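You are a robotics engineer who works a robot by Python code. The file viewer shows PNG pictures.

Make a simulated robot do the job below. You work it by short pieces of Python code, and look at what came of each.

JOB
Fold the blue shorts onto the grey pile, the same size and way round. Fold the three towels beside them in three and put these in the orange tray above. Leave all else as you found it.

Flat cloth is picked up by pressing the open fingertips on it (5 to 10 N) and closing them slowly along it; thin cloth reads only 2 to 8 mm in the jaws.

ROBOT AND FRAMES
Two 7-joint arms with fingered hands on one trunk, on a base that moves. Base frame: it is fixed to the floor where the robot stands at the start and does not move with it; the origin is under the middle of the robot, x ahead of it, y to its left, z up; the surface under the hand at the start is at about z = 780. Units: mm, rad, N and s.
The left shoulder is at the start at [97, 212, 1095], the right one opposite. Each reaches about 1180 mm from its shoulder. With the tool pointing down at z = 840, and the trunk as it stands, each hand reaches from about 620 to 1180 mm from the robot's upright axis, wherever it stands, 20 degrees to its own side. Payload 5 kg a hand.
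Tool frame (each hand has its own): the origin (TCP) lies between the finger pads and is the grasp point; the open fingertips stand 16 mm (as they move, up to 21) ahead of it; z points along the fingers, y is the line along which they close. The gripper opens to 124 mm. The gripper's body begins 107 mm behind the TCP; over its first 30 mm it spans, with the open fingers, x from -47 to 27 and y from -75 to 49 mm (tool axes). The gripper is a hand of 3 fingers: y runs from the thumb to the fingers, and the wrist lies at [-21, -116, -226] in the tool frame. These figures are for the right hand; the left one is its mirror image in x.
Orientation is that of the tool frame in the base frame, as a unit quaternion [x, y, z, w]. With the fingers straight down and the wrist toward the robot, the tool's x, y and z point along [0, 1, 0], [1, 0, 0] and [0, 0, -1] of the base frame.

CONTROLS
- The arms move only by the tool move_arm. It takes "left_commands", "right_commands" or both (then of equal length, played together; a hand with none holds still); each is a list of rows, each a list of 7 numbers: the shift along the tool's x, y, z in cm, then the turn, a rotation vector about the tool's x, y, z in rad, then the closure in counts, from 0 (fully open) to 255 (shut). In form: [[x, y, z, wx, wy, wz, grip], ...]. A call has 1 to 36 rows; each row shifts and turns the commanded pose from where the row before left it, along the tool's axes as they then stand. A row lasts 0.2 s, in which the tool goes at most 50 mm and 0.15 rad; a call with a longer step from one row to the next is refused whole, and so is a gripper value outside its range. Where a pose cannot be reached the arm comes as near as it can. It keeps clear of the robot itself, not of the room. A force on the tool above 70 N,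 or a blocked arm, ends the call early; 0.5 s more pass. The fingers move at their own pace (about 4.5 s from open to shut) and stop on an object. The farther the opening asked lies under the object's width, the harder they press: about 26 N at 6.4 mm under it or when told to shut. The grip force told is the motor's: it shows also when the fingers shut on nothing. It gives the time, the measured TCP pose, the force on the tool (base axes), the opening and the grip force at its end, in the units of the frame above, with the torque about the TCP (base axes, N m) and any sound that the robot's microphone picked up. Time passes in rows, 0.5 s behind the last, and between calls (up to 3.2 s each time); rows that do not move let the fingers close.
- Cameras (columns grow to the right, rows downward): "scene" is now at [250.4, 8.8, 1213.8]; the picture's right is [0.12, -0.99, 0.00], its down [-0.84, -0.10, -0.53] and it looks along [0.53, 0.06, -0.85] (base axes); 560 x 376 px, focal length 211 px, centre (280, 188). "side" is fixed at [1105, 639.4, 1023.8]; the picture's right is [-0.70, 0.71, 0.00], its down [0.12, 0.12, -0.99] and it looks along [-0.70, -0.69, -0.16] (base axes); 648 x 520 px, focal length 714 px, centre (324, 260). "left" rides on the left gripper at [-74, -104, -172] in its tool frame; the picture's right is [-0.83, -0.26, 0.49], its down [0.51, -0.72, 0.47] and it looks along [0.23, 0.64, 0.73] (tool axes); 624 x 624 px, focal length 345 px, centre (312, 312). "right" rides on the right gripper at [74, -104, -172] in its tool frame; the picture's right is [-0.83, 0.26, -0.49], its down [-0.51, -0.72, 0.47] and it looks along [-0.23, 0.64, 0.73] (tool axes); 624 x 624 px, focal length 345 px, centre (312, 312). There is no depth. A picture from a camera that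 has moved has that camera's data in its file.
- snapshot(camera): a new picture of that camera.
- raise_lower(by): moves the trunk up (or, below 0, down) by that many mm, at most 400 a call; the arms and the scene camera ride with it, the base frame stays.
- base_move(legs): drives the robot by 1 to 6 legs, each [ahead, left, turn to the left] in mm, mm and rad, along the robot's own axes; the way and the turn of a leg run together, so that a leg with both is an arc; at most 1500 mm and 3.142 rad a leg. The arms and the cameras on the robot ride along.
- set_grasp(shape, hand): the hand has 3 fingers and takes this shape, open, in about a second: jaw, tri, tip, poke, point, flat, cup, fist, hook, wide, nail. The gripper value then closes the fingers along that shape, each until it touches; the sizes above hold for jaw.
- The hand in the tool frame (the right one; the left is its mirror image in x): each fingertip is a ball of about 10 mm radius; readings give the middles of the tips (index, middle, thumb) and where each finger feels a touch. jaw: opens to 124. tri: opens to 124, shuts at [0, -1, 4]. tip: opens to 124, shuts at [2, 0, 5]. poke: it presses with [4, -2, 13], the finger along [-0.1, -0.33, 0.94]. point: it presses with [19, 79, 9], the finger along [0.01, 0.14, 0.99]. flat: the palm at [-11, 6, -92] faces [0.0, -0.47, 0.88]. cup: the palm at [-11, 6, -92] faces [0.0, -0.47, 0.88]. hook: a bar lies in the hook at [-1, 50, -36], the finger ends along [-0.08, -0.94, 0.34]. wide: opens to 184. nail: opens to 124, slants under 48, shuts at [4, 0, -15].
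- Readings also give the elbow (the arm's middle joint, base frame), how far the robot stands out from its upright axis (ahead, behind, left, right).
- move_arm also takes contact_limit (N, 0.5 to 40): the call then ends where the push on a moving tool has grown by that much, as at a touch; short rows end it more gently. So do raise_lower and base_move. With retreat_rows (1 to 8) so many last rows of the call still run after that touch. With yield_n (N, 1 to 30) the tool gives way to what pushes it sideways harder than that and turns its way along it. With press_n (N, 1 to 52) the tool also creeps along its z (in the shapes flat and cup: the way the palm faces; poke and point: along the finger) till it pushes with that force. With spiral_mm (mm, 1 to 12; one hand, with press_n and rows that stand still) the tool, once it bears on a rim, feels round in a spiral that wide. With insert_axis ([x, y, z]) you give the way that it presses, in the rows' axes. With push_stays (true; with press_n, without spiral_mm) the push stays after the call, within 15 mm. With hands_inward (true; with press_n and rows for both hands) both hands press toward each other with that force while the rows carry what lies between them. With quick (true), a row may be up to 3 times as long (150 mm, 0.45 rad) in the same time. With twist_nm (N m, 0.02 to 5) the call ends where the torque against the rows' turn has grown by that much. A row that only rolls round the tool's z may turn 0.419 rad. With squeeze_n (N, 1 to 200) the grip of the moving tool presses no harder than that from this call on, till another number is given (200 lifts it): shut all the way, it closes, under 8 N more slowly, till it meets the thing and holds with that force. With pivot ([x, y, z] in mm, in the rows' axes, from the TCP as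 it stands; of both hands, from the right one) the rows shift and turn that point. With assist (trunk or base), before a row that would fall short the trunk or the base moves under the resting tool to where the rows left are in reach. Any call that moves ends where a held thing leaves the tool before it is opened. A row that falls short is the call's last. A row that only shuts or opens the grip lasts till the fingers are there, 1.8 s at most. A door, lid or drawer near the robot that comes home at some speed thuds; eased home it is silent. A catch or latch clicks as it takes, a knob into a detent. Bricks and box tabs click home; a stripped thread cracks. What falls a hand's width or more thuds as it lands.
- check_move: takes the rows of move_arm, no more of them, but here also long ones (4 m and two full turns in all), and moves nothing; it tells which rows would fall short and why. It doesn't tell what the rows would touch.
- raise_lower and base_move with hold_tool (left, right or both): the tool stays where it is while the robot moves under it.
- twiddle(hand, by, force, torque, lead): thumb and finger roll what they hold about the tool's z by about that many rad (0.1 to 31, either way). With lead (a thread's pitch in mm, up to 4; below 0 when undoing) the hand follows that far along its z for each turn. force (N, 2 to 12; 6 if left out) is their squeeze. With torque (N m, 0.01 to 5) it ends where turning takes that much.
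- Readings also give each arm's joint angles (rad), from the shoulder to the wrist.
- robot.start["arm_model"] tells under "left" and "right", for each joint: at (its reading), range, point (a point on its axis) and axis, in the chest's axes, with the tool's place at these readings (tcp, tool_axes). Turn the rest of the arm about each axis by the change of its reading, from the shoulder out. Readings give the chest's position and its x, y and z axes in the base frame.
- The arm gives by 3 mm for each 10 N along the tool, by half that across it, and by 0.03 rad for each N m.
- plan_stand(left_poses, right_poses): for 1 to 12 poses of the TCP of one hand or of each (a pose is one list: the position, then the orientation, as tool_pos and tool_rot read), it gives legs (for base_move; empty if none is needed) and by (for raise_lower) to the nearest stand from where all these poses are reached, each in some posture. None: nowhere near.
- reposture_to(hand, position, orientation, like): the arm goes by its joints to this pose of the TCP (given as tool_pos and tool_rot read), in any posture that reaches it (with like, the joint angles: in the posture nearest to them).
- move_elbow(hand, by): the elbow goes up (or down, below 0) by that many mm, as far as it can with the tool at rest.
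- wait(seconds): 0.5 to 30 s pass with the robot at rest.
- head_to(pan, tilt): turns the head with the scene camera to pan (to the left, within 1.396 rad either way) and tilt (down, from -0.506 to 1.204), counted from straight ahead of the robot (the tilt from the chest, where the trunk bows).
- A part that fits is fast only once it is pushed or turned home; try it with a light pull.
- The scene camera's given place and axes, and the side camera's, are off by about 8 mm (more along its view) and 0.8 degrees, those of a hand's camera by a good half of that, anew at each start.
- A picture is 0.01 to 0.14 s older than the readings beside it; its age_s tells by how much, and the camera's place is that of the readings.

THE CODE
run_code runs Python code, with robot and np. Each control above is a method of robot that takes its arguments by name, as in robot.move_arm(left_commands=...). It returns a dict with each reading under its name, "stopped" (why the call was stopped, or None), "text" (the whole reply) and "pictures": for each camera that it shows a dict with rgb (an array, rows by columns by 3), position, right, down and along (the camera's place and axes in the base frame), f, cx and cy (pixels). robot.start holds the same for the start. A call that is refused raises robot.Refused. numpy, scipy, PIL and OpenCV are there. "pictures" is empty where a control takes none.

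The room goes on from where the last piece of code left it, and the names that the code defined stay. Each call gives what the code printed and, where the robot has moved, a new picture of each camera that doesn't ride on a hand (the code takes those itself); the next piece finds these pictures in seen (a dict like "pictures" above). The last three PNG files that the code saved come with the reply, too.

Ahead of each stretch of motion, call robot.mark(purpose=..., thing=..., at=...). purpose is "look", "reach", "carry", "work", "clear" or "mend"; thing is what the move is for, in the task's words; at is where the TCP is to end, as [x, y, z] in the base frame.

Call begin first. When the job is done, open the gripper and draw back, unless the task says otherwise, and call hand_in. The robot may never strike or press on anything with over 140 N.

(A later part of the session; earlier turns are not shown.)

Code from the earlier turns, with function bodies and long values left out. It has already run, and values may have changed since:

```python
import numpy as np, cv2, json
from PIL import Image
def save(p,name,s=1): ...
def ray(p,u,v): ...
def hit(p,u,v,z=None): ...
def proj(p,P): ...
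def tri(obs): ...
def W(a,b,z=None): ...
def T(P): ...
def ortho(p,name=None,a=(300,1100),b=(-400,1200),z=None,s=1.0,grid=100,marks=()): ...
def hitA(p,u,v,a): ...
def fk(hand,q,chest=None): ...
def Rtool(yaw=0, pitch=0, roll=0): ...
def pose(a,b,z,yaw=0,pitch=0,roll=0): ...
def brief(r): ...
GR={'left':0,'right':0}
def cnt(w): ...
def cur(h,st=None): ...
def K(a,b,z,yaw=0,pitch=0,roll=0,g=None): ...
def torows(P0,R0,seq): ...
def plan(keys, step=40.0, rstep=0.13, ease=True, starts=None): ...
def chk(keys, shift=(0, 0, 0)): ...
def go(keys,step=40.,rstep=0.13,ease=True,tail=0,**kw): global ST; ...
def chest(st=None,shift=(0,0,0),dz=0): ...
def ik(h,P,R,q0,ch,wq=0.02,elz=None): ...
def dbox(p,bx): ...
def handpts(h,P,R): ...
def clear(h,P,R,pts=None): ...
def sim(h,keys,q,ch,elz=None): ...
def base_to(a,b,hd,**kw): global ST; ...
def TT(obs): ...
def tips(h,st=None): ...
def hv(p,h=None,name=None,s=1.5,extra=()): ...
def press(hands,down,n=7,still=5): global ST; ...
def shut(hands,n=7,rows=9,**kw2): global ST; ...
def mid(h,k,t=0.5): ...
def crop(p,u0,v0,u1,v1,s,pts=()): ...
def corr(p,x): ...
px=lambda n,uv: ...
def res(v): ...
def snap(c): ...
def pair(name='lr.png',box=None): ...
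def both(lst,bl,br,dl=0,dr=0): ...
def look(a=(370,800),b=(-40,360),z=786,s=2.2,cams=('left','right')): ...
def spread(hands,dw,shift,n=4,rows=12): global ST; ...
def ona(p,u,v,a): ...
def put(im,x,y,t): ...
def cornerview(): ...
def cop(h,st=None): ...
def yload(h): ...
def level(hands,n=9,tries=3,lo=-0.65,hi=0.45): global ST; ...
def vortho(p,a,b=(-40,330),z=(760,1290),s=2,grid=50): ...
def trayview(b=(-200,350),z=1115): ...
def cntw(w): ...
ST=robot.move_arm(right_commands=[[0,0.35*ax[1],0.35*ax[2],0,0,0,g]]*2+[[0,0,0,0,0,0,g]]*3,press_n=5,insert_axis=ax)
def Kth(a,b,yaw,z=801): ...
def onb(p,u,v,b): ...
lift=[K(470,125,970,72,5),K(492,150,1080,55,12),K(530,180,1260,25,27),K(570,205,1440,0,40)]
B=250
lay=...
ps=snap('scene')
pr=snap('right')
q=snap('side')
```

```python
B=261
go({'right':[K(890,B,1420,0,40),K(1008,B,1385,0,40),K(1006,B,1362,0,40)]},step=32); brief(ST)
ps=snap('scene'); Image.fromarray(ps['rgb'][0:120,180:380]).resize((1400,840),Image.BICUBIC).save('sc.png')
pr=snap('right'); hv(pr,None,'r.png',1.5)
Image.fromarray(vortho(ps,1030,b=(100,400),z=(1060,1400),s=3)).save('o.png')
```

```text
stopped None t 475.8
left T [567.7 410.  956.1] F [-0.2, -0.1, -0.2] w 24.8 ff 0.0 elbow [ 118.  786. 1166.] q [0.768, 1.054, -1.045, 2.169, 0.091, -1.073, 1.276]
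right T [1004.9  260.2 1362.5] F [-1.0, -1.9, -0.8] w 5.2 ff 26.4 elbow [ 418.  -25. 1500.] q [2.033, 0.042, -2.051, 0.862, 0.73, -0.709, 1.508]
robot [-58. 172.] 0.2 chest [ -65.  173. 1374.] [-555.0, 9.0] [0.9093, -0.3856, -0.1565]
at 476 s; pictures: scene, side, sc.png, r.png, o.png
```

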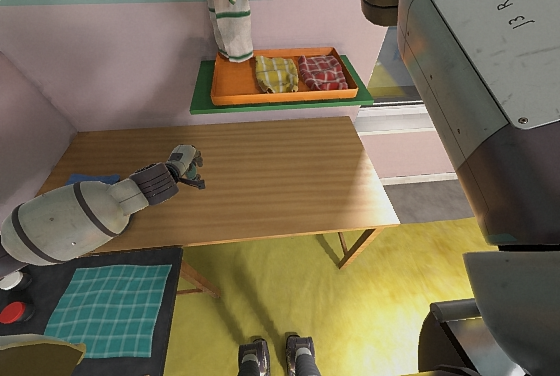

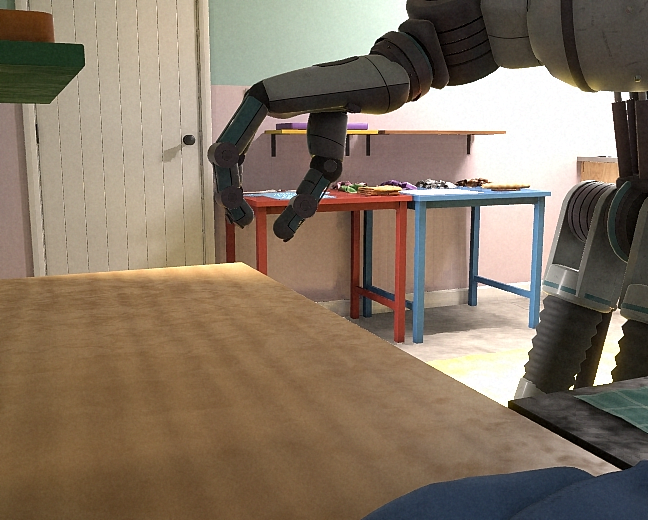

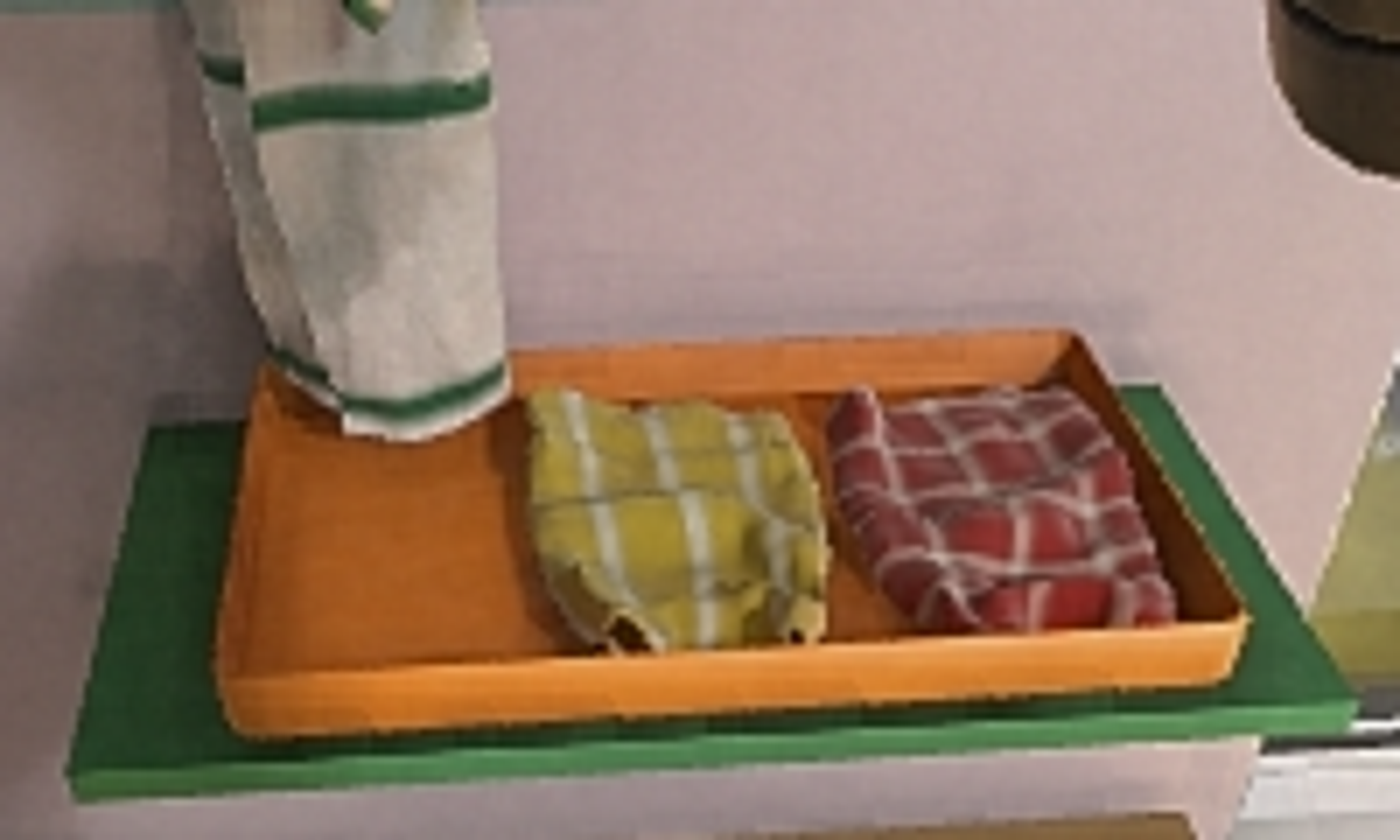

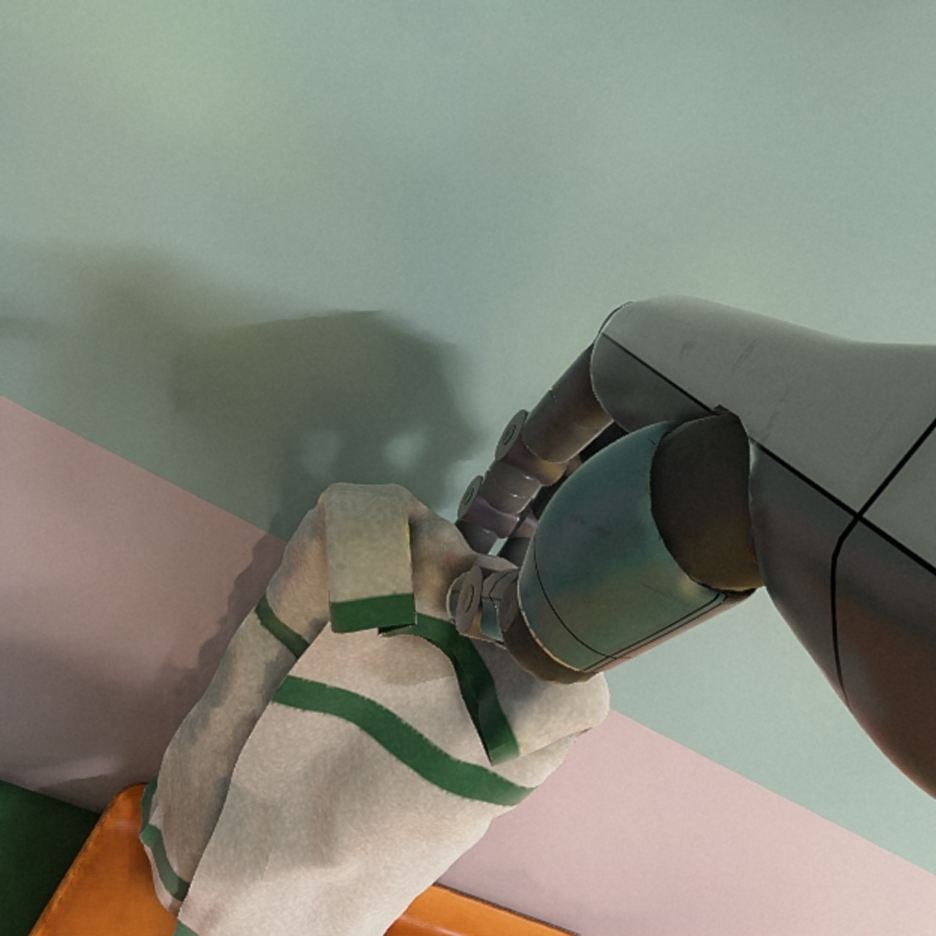

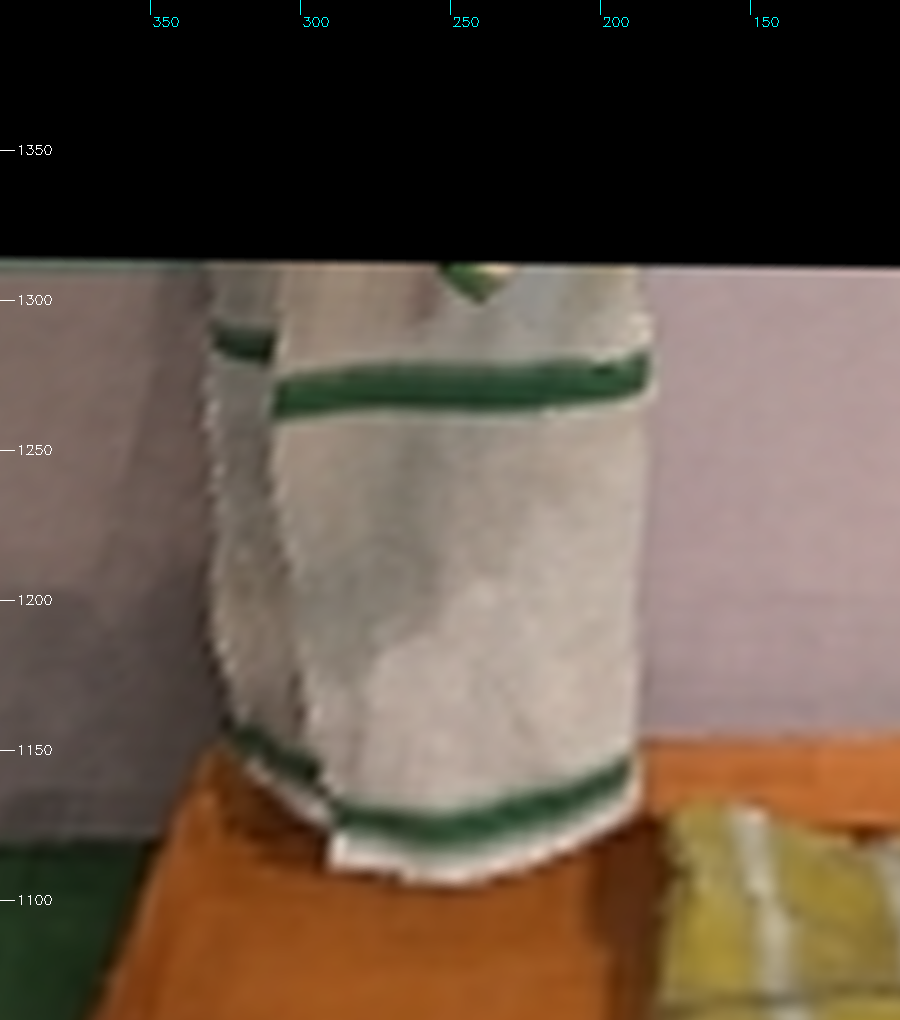

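```python
im=cv2.resize(pr['rgb'][480:624,40:240],(1200,864),interpolation=cv2.INTER_CUBIC); Image.fromarray(im).save('r.png')
Image.fromarray(ps['rgb'][35:75,205:265]).resize((1200,800),Image.BICUBIC).save('sc.png')
```

```text
at 476 s; pictures: r.png, sc.png
```

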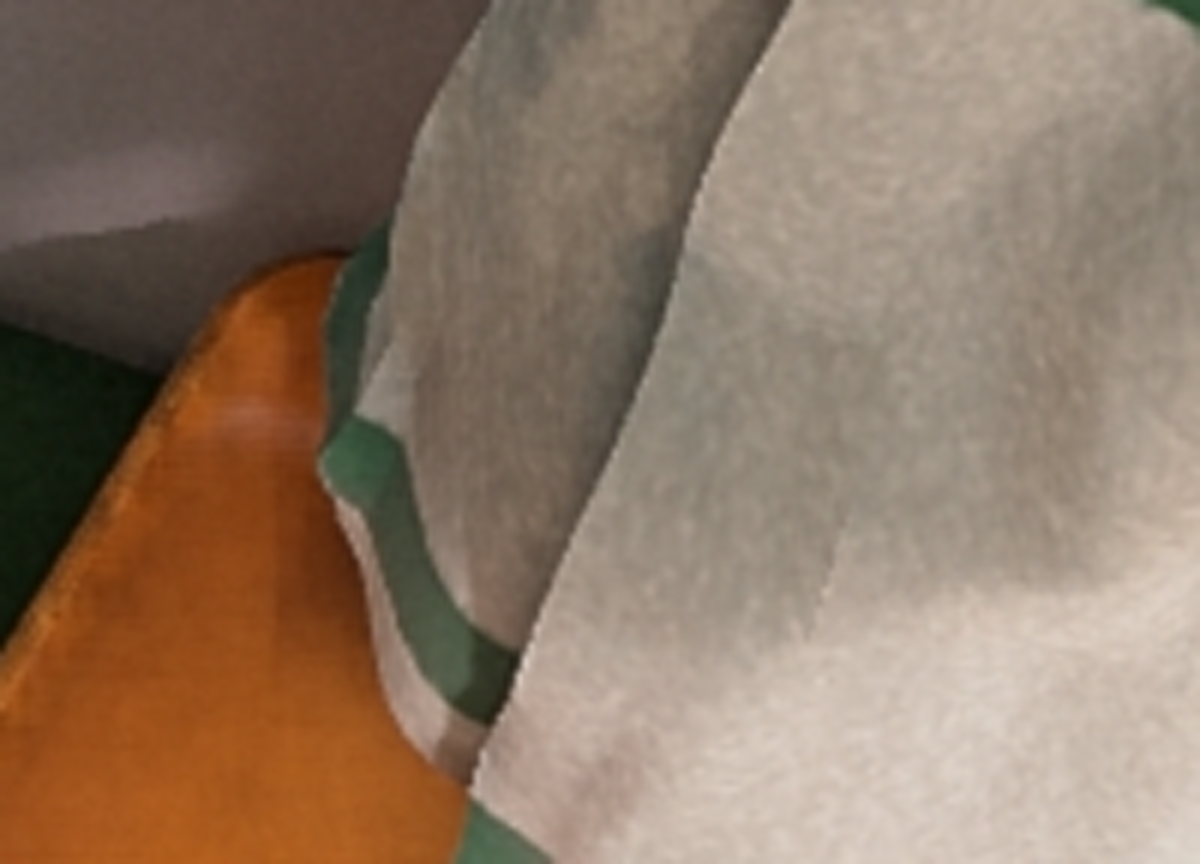

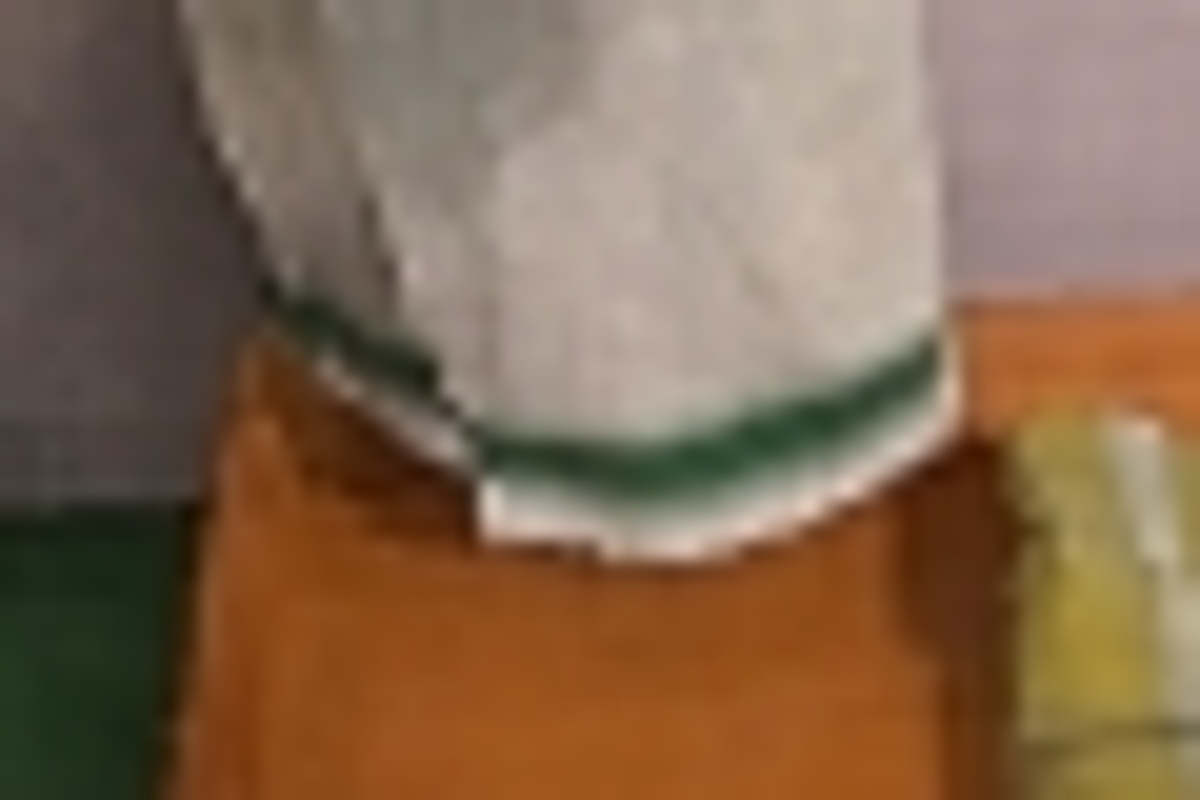

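```python
def S_(x,y): return (ps,205+x/20-.5,35+y/20-.5)
def R_(x,y): return (pr,40+x/6-.5,480+y/6-.5)
print('green stripe top at free edge', TT([S_(470,425),R_(470,792)]))
print('green stripe left end', TT([S_(275,300),R_(325,460)]))
print('green stripe far', TT([S_(275,285),R_(360,250)]))
print('tray corner', TT([S_(262,335),R_(280,265)]))
```

```text
green stripe top at free edge (array([1015.,  286., 1140.]), [[np.float64(0.2), np.float64(-0.1)], [np.float64(-1.6), np.float64(0.4)]])
green stripe left end (array([1030.,  321., 1159.]), [[np.float64(0.5), np.float64(-0.2)], [np.float64(-3.9), np.float64(0.4)]])
green stripe far (array([1068.,  328., 1146.]), [[np.float64(0.2), np.float64(-0.1)], [np.float64(-1.4), np.float64(0.1)]])
tray corner (array([1073.,  335., 1134.]), [[np.float64(-0.0), np.float64(0.0)], [np.float64(0.3), np.float64(0.0)]])
at 476 s; pictures: none, as the robot has not moved
```

```python
B=258
go({'right':[K(998,B,1345,0,40),K(966,B,1316,0,38),K(918,B,1264,0,34),K(872,B,1206,0,27),K(842,B,1162,0,16)]},step=22); brief(ST)
ps=snap('scene'); Image.fromarray(ps['rgb'][0:120,180:380]).resize((1400,840),Image.BICUBIC).save('sc.png')
trayview(b=(100,400))
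```

```text
stopped None t 480.4
left T [567.2 410.1 956.2] F [-0.2, -0.4, -0.5] w 24.8 ff 0.0 elbow [ 118.  786. 1166.] q [0.768, 1.056, -1.045, 2.171, 0.091, -1.073, 1.276]
right T [ 841.7  258.6 1163.7] F [-0.5, -1.0, 0.5] w 4.8 ff 26.2 elbow [ 420. -111. 1468.] q [1.965, 0.222, -1.998, 1.347, 0.902, -0.96, 1.503]
robot [-58. 172.] 0.2 chest [ -65.  173. 1374.] [-555.0, 9.0] [0.9093, -0.3856, -0.1566]
at 481 s; pictures: scene, side, sc.png, r.png, o.png
```

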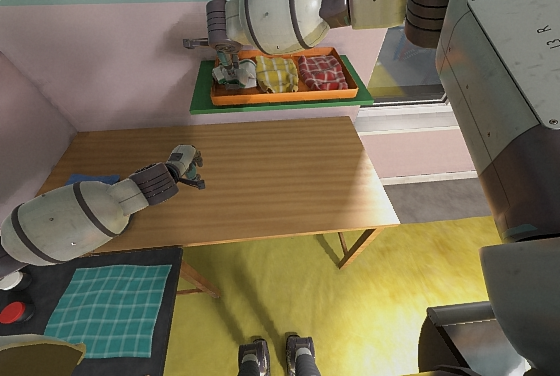

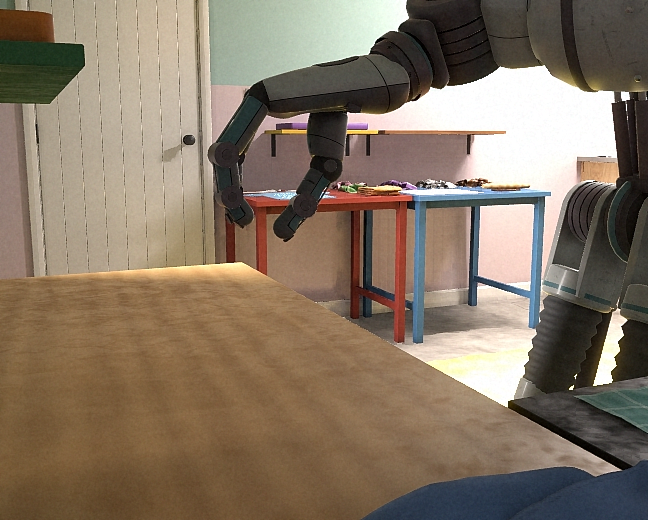

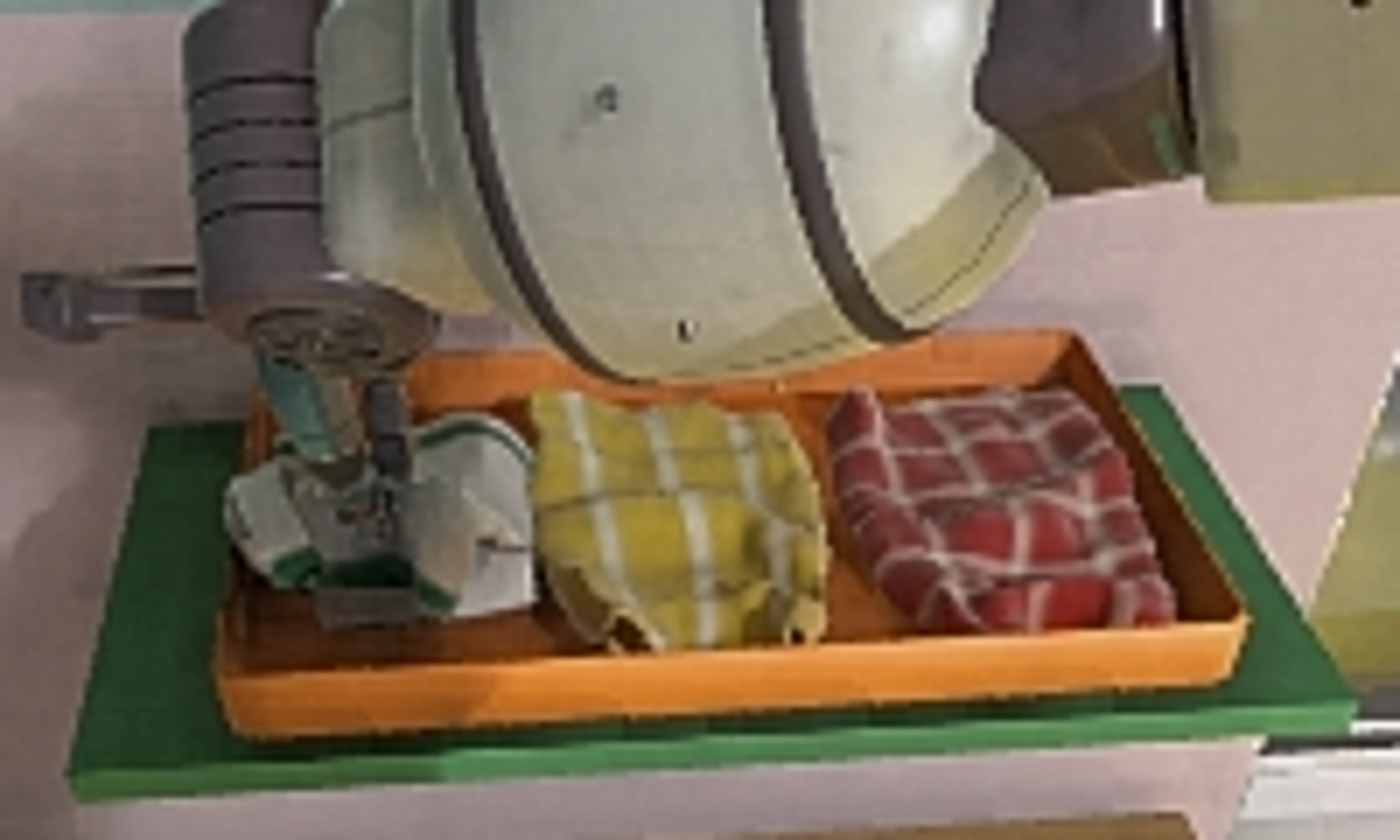

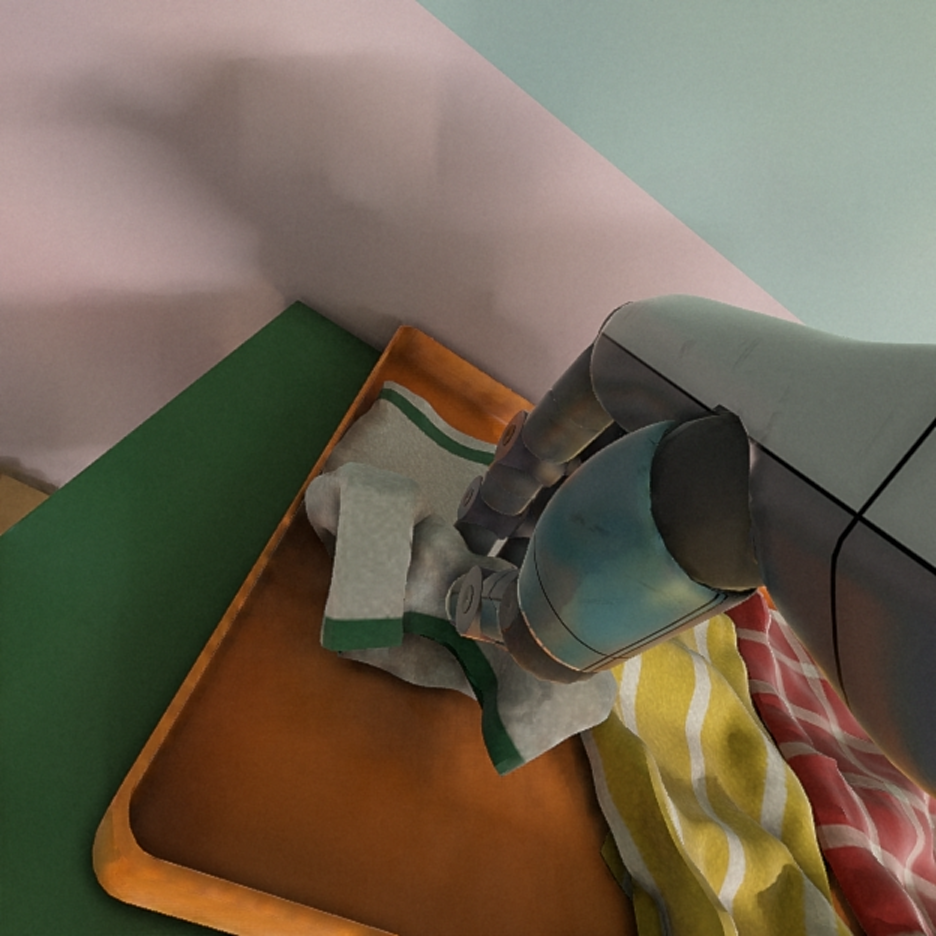

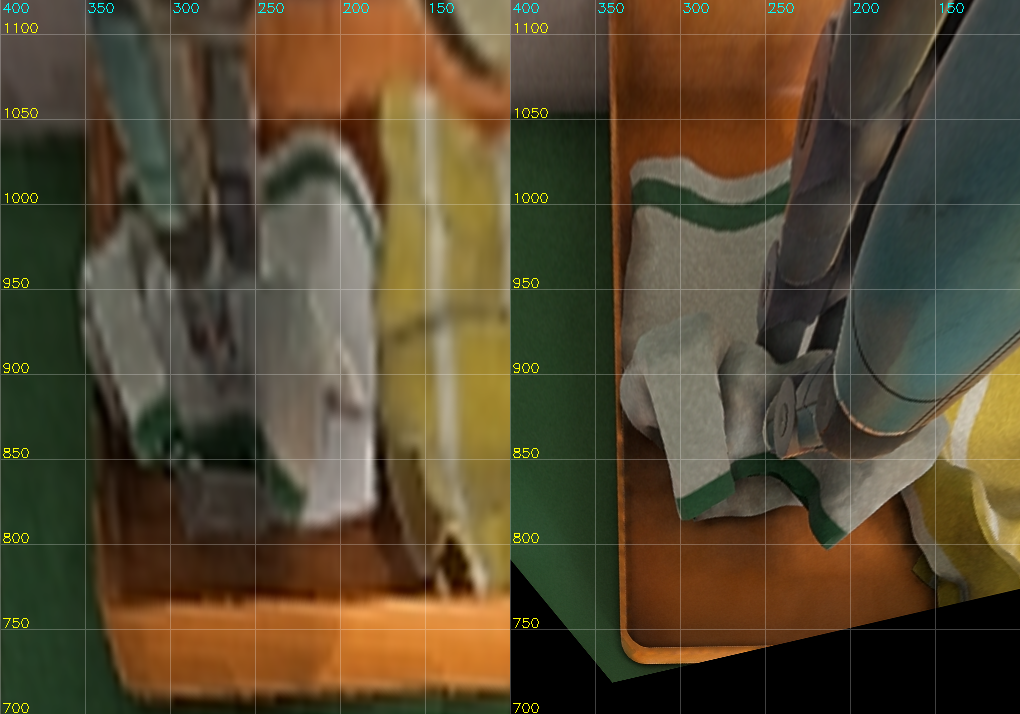

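```python
go({'right':[K(815,B,1152,0,9),K(794,B,1140,0,3),K(790,B,1128,0,0)]},step=14,contact_limit=8); brief(ST)
ps=snap('scene'); Image.fromarray(ps['rgb'][0:120,180:380]).resize((1400,840),Image.BICUBIC).save('sc.png')
trayview(b=(100,400))
```

```text
stopped None t 483.8
left T [567.5 410.2 956.4] F [0.4, -0.2, 0.1] w 24.8 ff 0.1 elbow [ 118.  786. 1166.] q [0.766, 1.054, -1.045, 2.169, 0.089, -1.073, 1.278]
right T [ 789.6  258.5 1128.1] F [0.5, -0.9, 0.8] w 4.8 ff 26.2 elbow [ 420. -110. 1460.] q [1.944, 0.223, -1.96, 1.321, 1.234, -1.031, 1.283]
robot [-58. 172.] 0.2 chest [ -65.  173. 1375.] [-555.0, 9.0] [0.9095, -0.3857, -0.1549]
at 484 s; pictures: scene, side, sc.png, r.png, o.png
```

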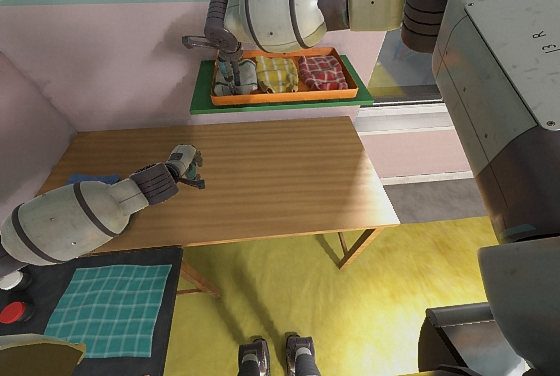

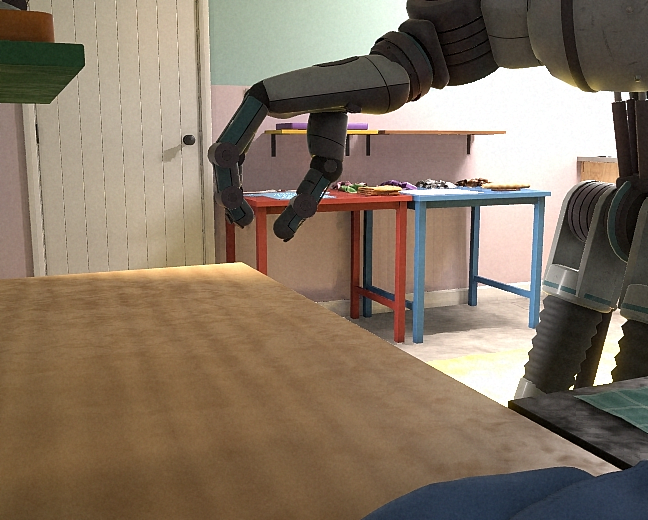

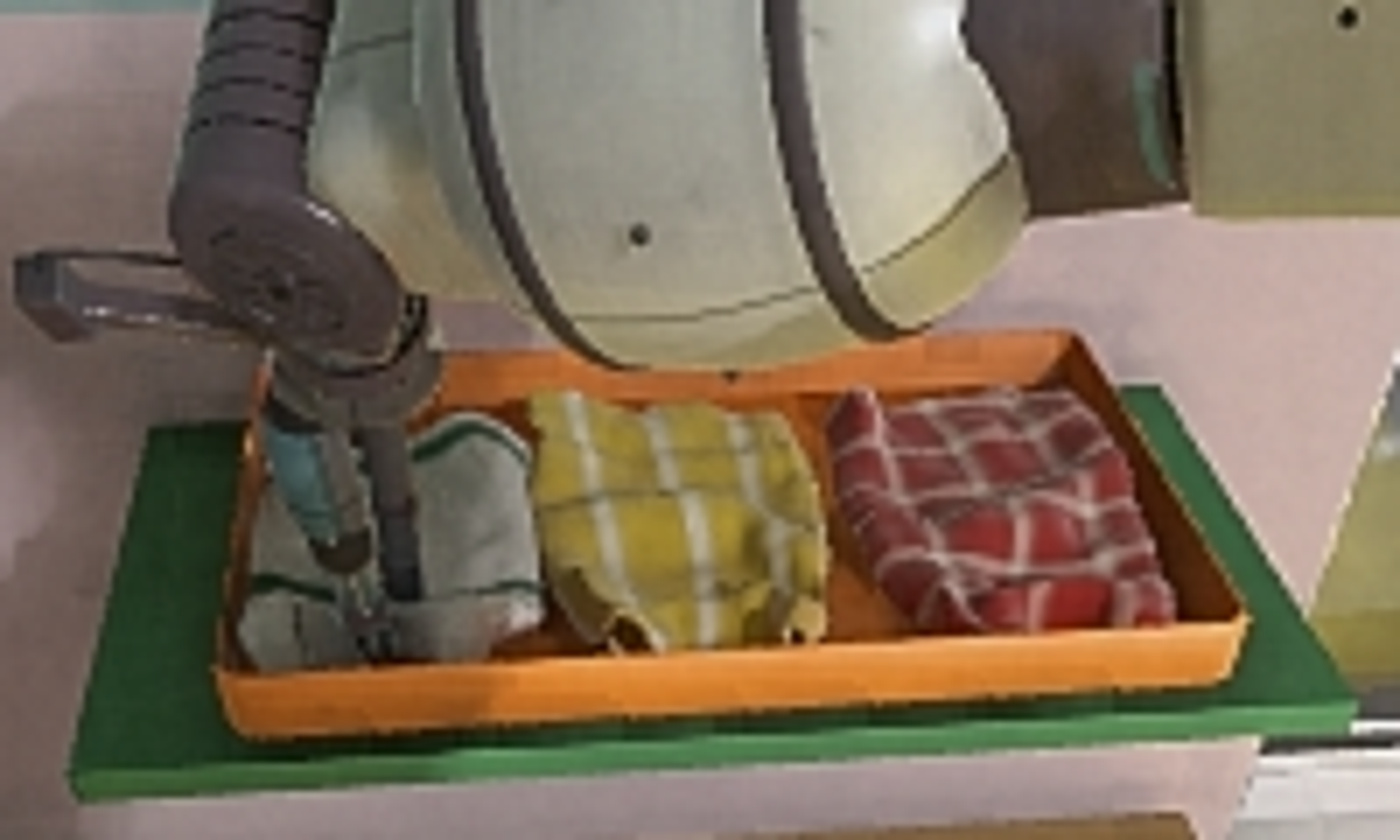

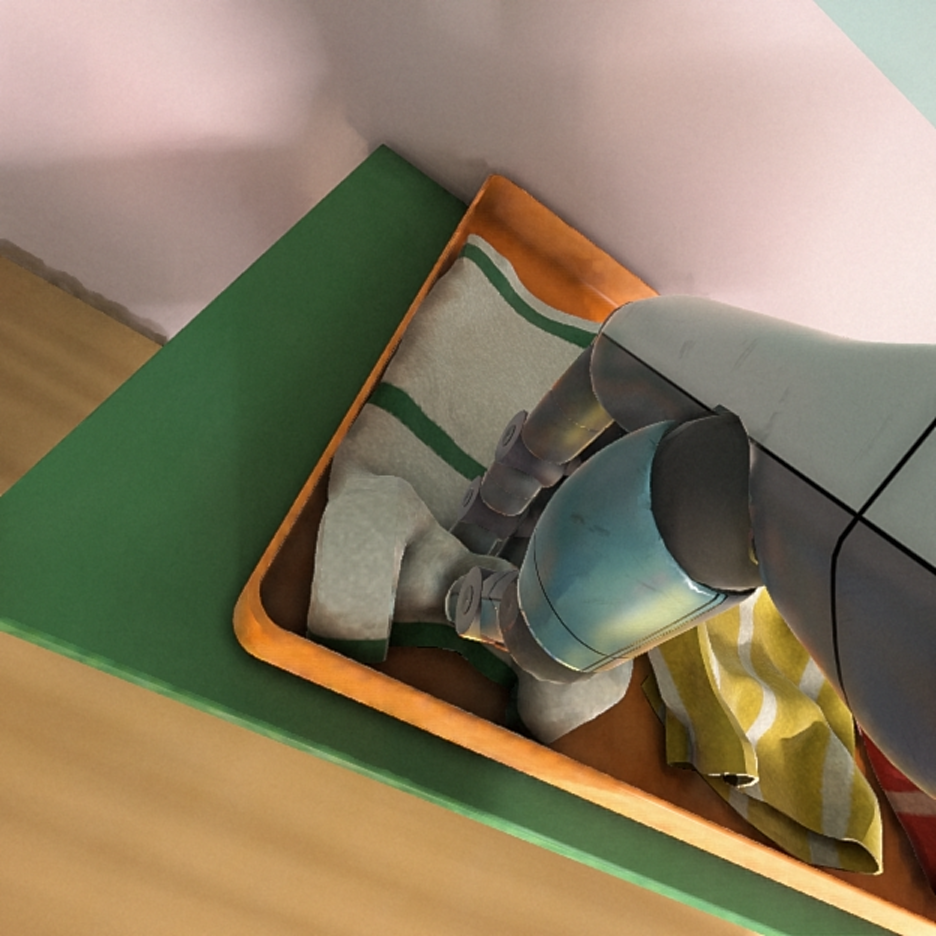

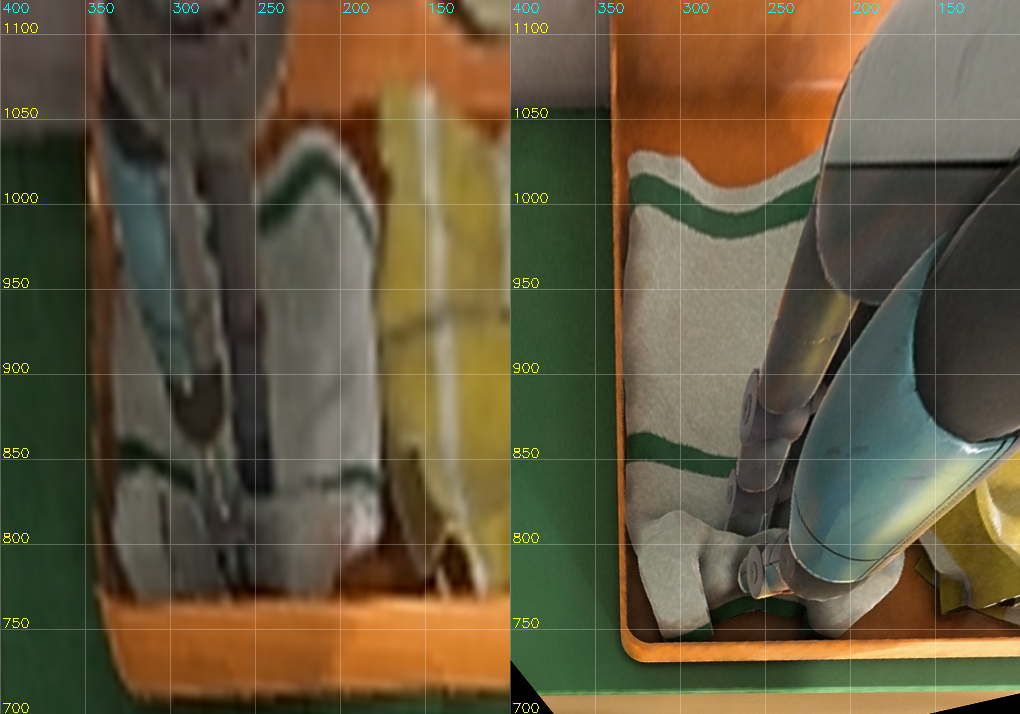

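```python
go({'right':[K(799,256,1126,0,0),K(810,255,1125,0,-0.5)]},step=6,contact_limit=8); brief(ST)
press(['right'],4,n=5,still=4); brief(ST)
print('yload',yload('right'))
trayview(b=(100,400))
```

```text
stopped None t 485.4
left T [567.2 410.2 956.1] F [-0.1, -0.3, -0.4] w 24.8 ff 0.1 elbow [ 118.  786. 1166.] q [0.766, 1.054, -1.047, 2.169, 0.089, -1.073, 1.278]
right T [ 809.8  254.7 1125.1] F [-0.3, -0.4, 2.3] w 4.8 ff 26.0 elbow [ 424. -103. 1450.] q [1.92, 0.206, -1.946, 1.246, 1.25, -1.019, 1.222]
robot [-58. 172.] 0.2 chest [ -66.  173. 1375.] [-555.0, 9.0] [0.9096, -0.3857, -0.1546]
stopped None t 486.9
left T [566.9 410.2 956. ] F [0.1, -0.5, -0.3] w 24.8 ff 0.0 elbow [ 118.  786. 1166.] q [0.766, 1.054, -1.047, 2.169, 0.089, -1.072, 1.278]
right T [ 810.1  254.7 1124.1] F [-0.3, -0.2, 5.0] w 4.8 ff 26.6 elbow [ 425. -102. 1449.] q [1.918, 0.206, -1.946, 1.244, 1.246, -1.018, 1.223]
robot [-58. 172.] 0.2 chest [ -66.  173. 1375.] [-555.0, 9.0] [0.9096, -0.3857, -0.1545]
yload -33.640225648306696
at 487 s; pictures: scene, side, r.png, o.png
```

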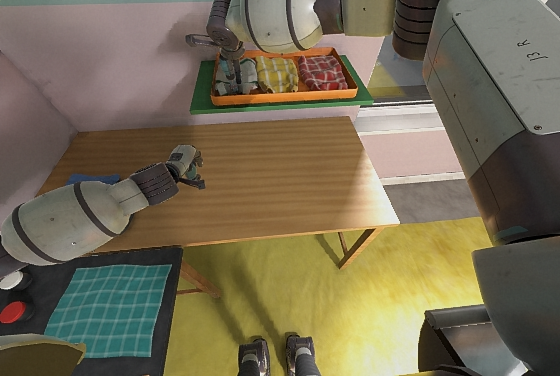

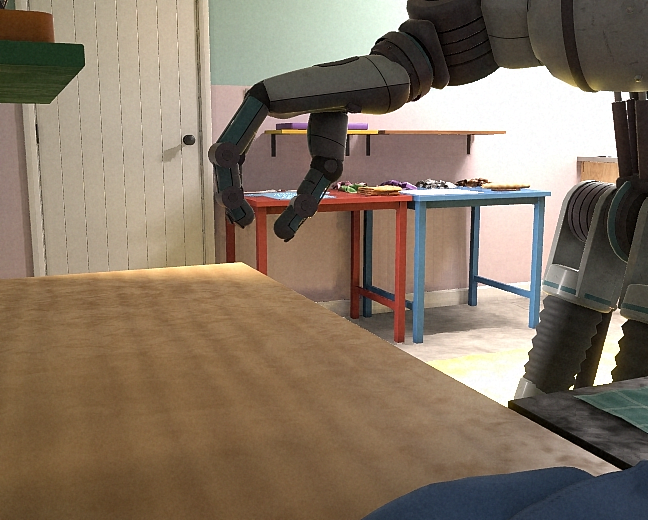

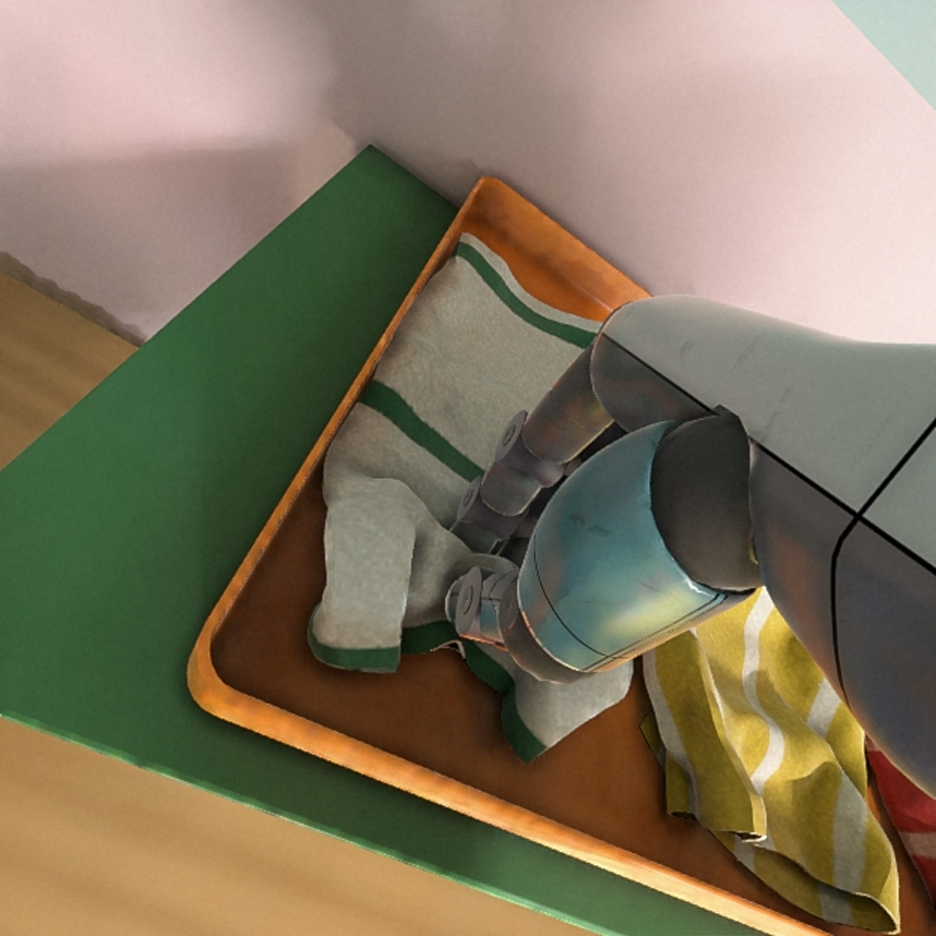

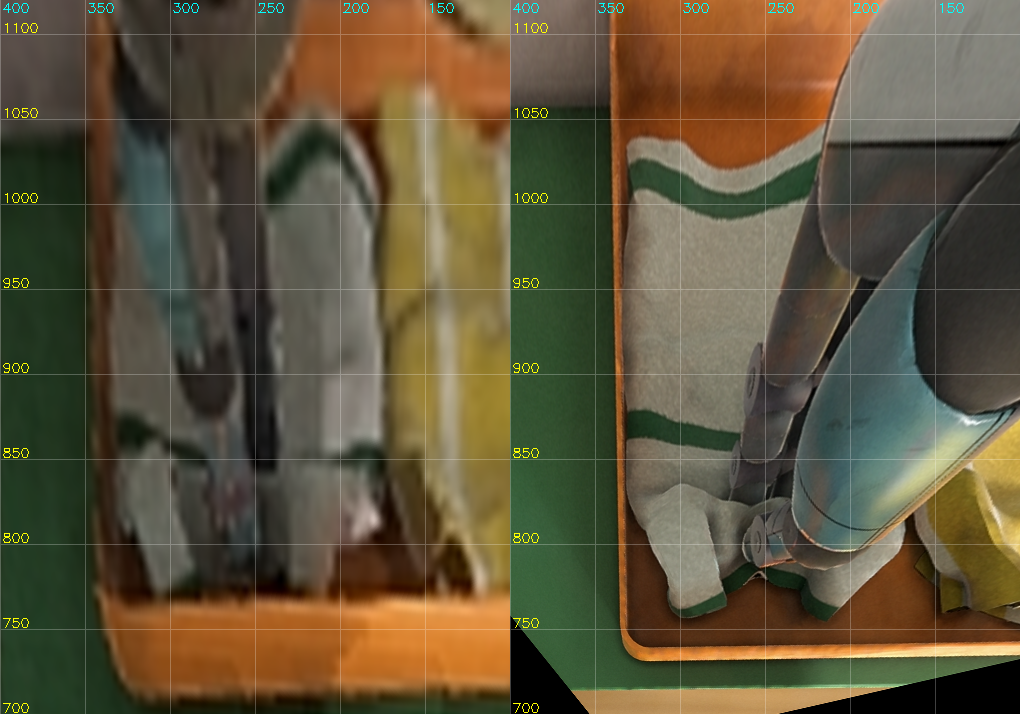

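```python
GR['right']=cnt(4.8)
spread(['right'],48,2,n=7); brief(ST); print('yload',yload('right'))
trayview(b=(100,400))
```

```text
stopped None t 490.8
left T [567.3 410.1 956.1] F [-0.2, -0.3, -0.3] w 24.8 ff 0.0 elbow [ 118.  786. 1166.] q [0.766, 1.054, -1.045, 2.169, 0.089, -1.073, 1.278]
right T [ 813.2  254.5 1120. ] F [1.4, -1.3, 4.0] w 41.1 ff 7.1 elbow [ 426. -102. 1446.] q [1.911, 0.204, -1.946, 1.239, 1.236, -1.012, 1.227]
robot [-58. 172.] 0.2 chest [ -65.  173. 1375.] [-555.0, 9.0] [0.9095, -0.3857, -0.1552]
yload -7.67127103851424
at 491 s; pictures: scene, side, r.png, o.png
```

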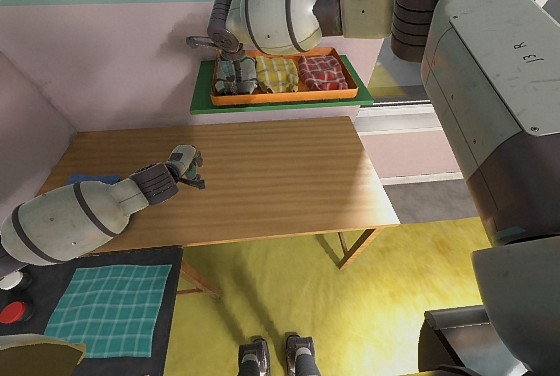

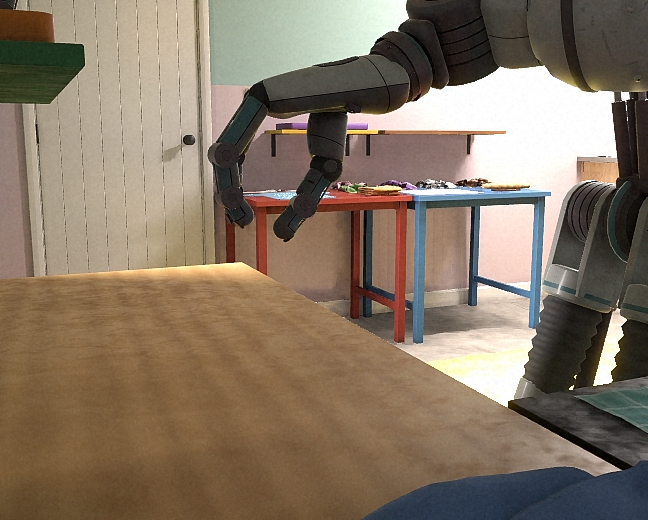

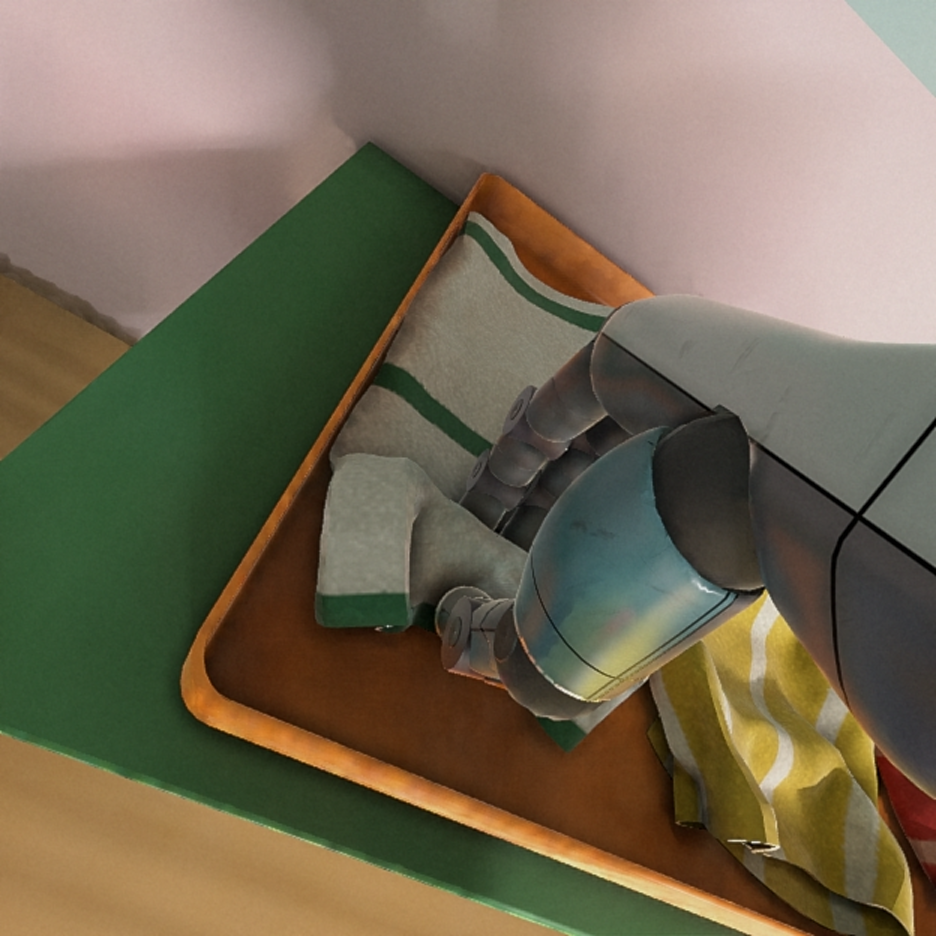

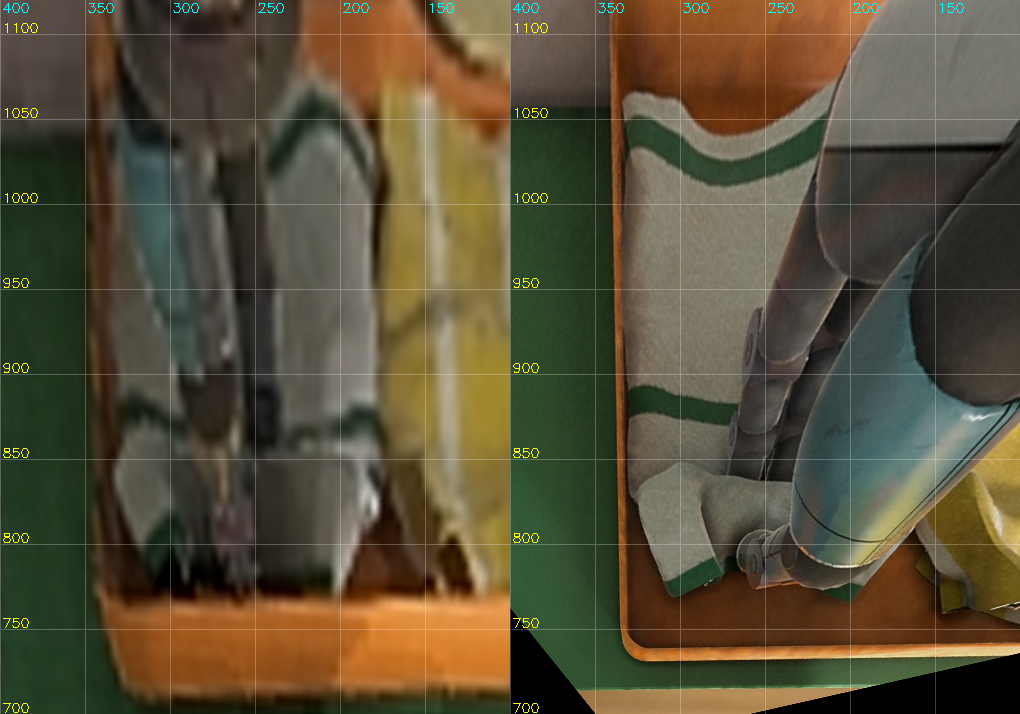

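```python
print([T(t).round() for t in tips('right')], ST['right_fingertips']); print(ST['text'][:1500])
pr=snap('right'); Image.fromarray(crop(pr,190,270,450,530,4,pts=tips('right'))).save('r.png')
```

```text
[array([ 839.,  263., 1118.]), array([ 842.,  238., 1117.]), array([ 797.,  256., 1121.])] [[8.4, 25.4, 2.2], [-16.6, 28.8, 3.1], [1.0, -16.5, -0.6]]
t: 490.8
left_tool_pos: [683.0, 153.4, 956.1]
left_tool_rot: [0.822, 0.542, 0.095, 0.146]
left_contact_force: [-0.2, -0.3, -0.3]
left_ft_torque: [0.02, -0.06, 0.04]
left_gripper_width: 24.8
left_finger_force: 0.0
left_shape: jaw
left_fingertips: [[-8.5, 21.7, 4.6], [15.6, 22.8, 5.2], [-0.2, -22.6, 4.0]]
left_joint angles: [0.766, 1.054, -1.045, 2.169, 0.089, -1.073, 1.278]
left_elbow: [418.0, 676.0, 1166.0]
right_tool_pos: [847.7, -86.4, 1120.0]
right_tool_rot: [0.836, 0.549, 0.001, 0.0]
right_contact_force: [1.4, -1.3, 4.0]
right_ft_torque: [0.1, -0.01, 0.07]
right_gripper_width: 41.1
right_finger_force: 7.1
right_shape: jaw
right_fingertips: [[8.4, 25.4, 2.2], [-16.6, 28.8, 3.1], [1.0, -16.5, -0.6]]
right_joint angles: [1.911, 0.204, -1.946, 1.239, 1.236, -1.012, 1.227]
right_elbow: [351.1, -261.1, 1446.1]
right joints allow a turn about the tool's z of: [1.396, -1.745]
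trunk travel left (down, up): [-555.0, 9.0]
robot x, y, heading: [14.6, 181.3, -0.401]
stands out: [950.0, 260.0, 700.0, 370.0]
chest position: [8.0, 184.6, 1374.6]
chest axes: [[0.9095, -0.3857, -0.1552], [0.3905, 0.9206, 0.0], [0.1428, -0.0606, 0.9879]]
head pan, tilt: [-0.099, 0.951]
at 491 s; pictures: r.png
```

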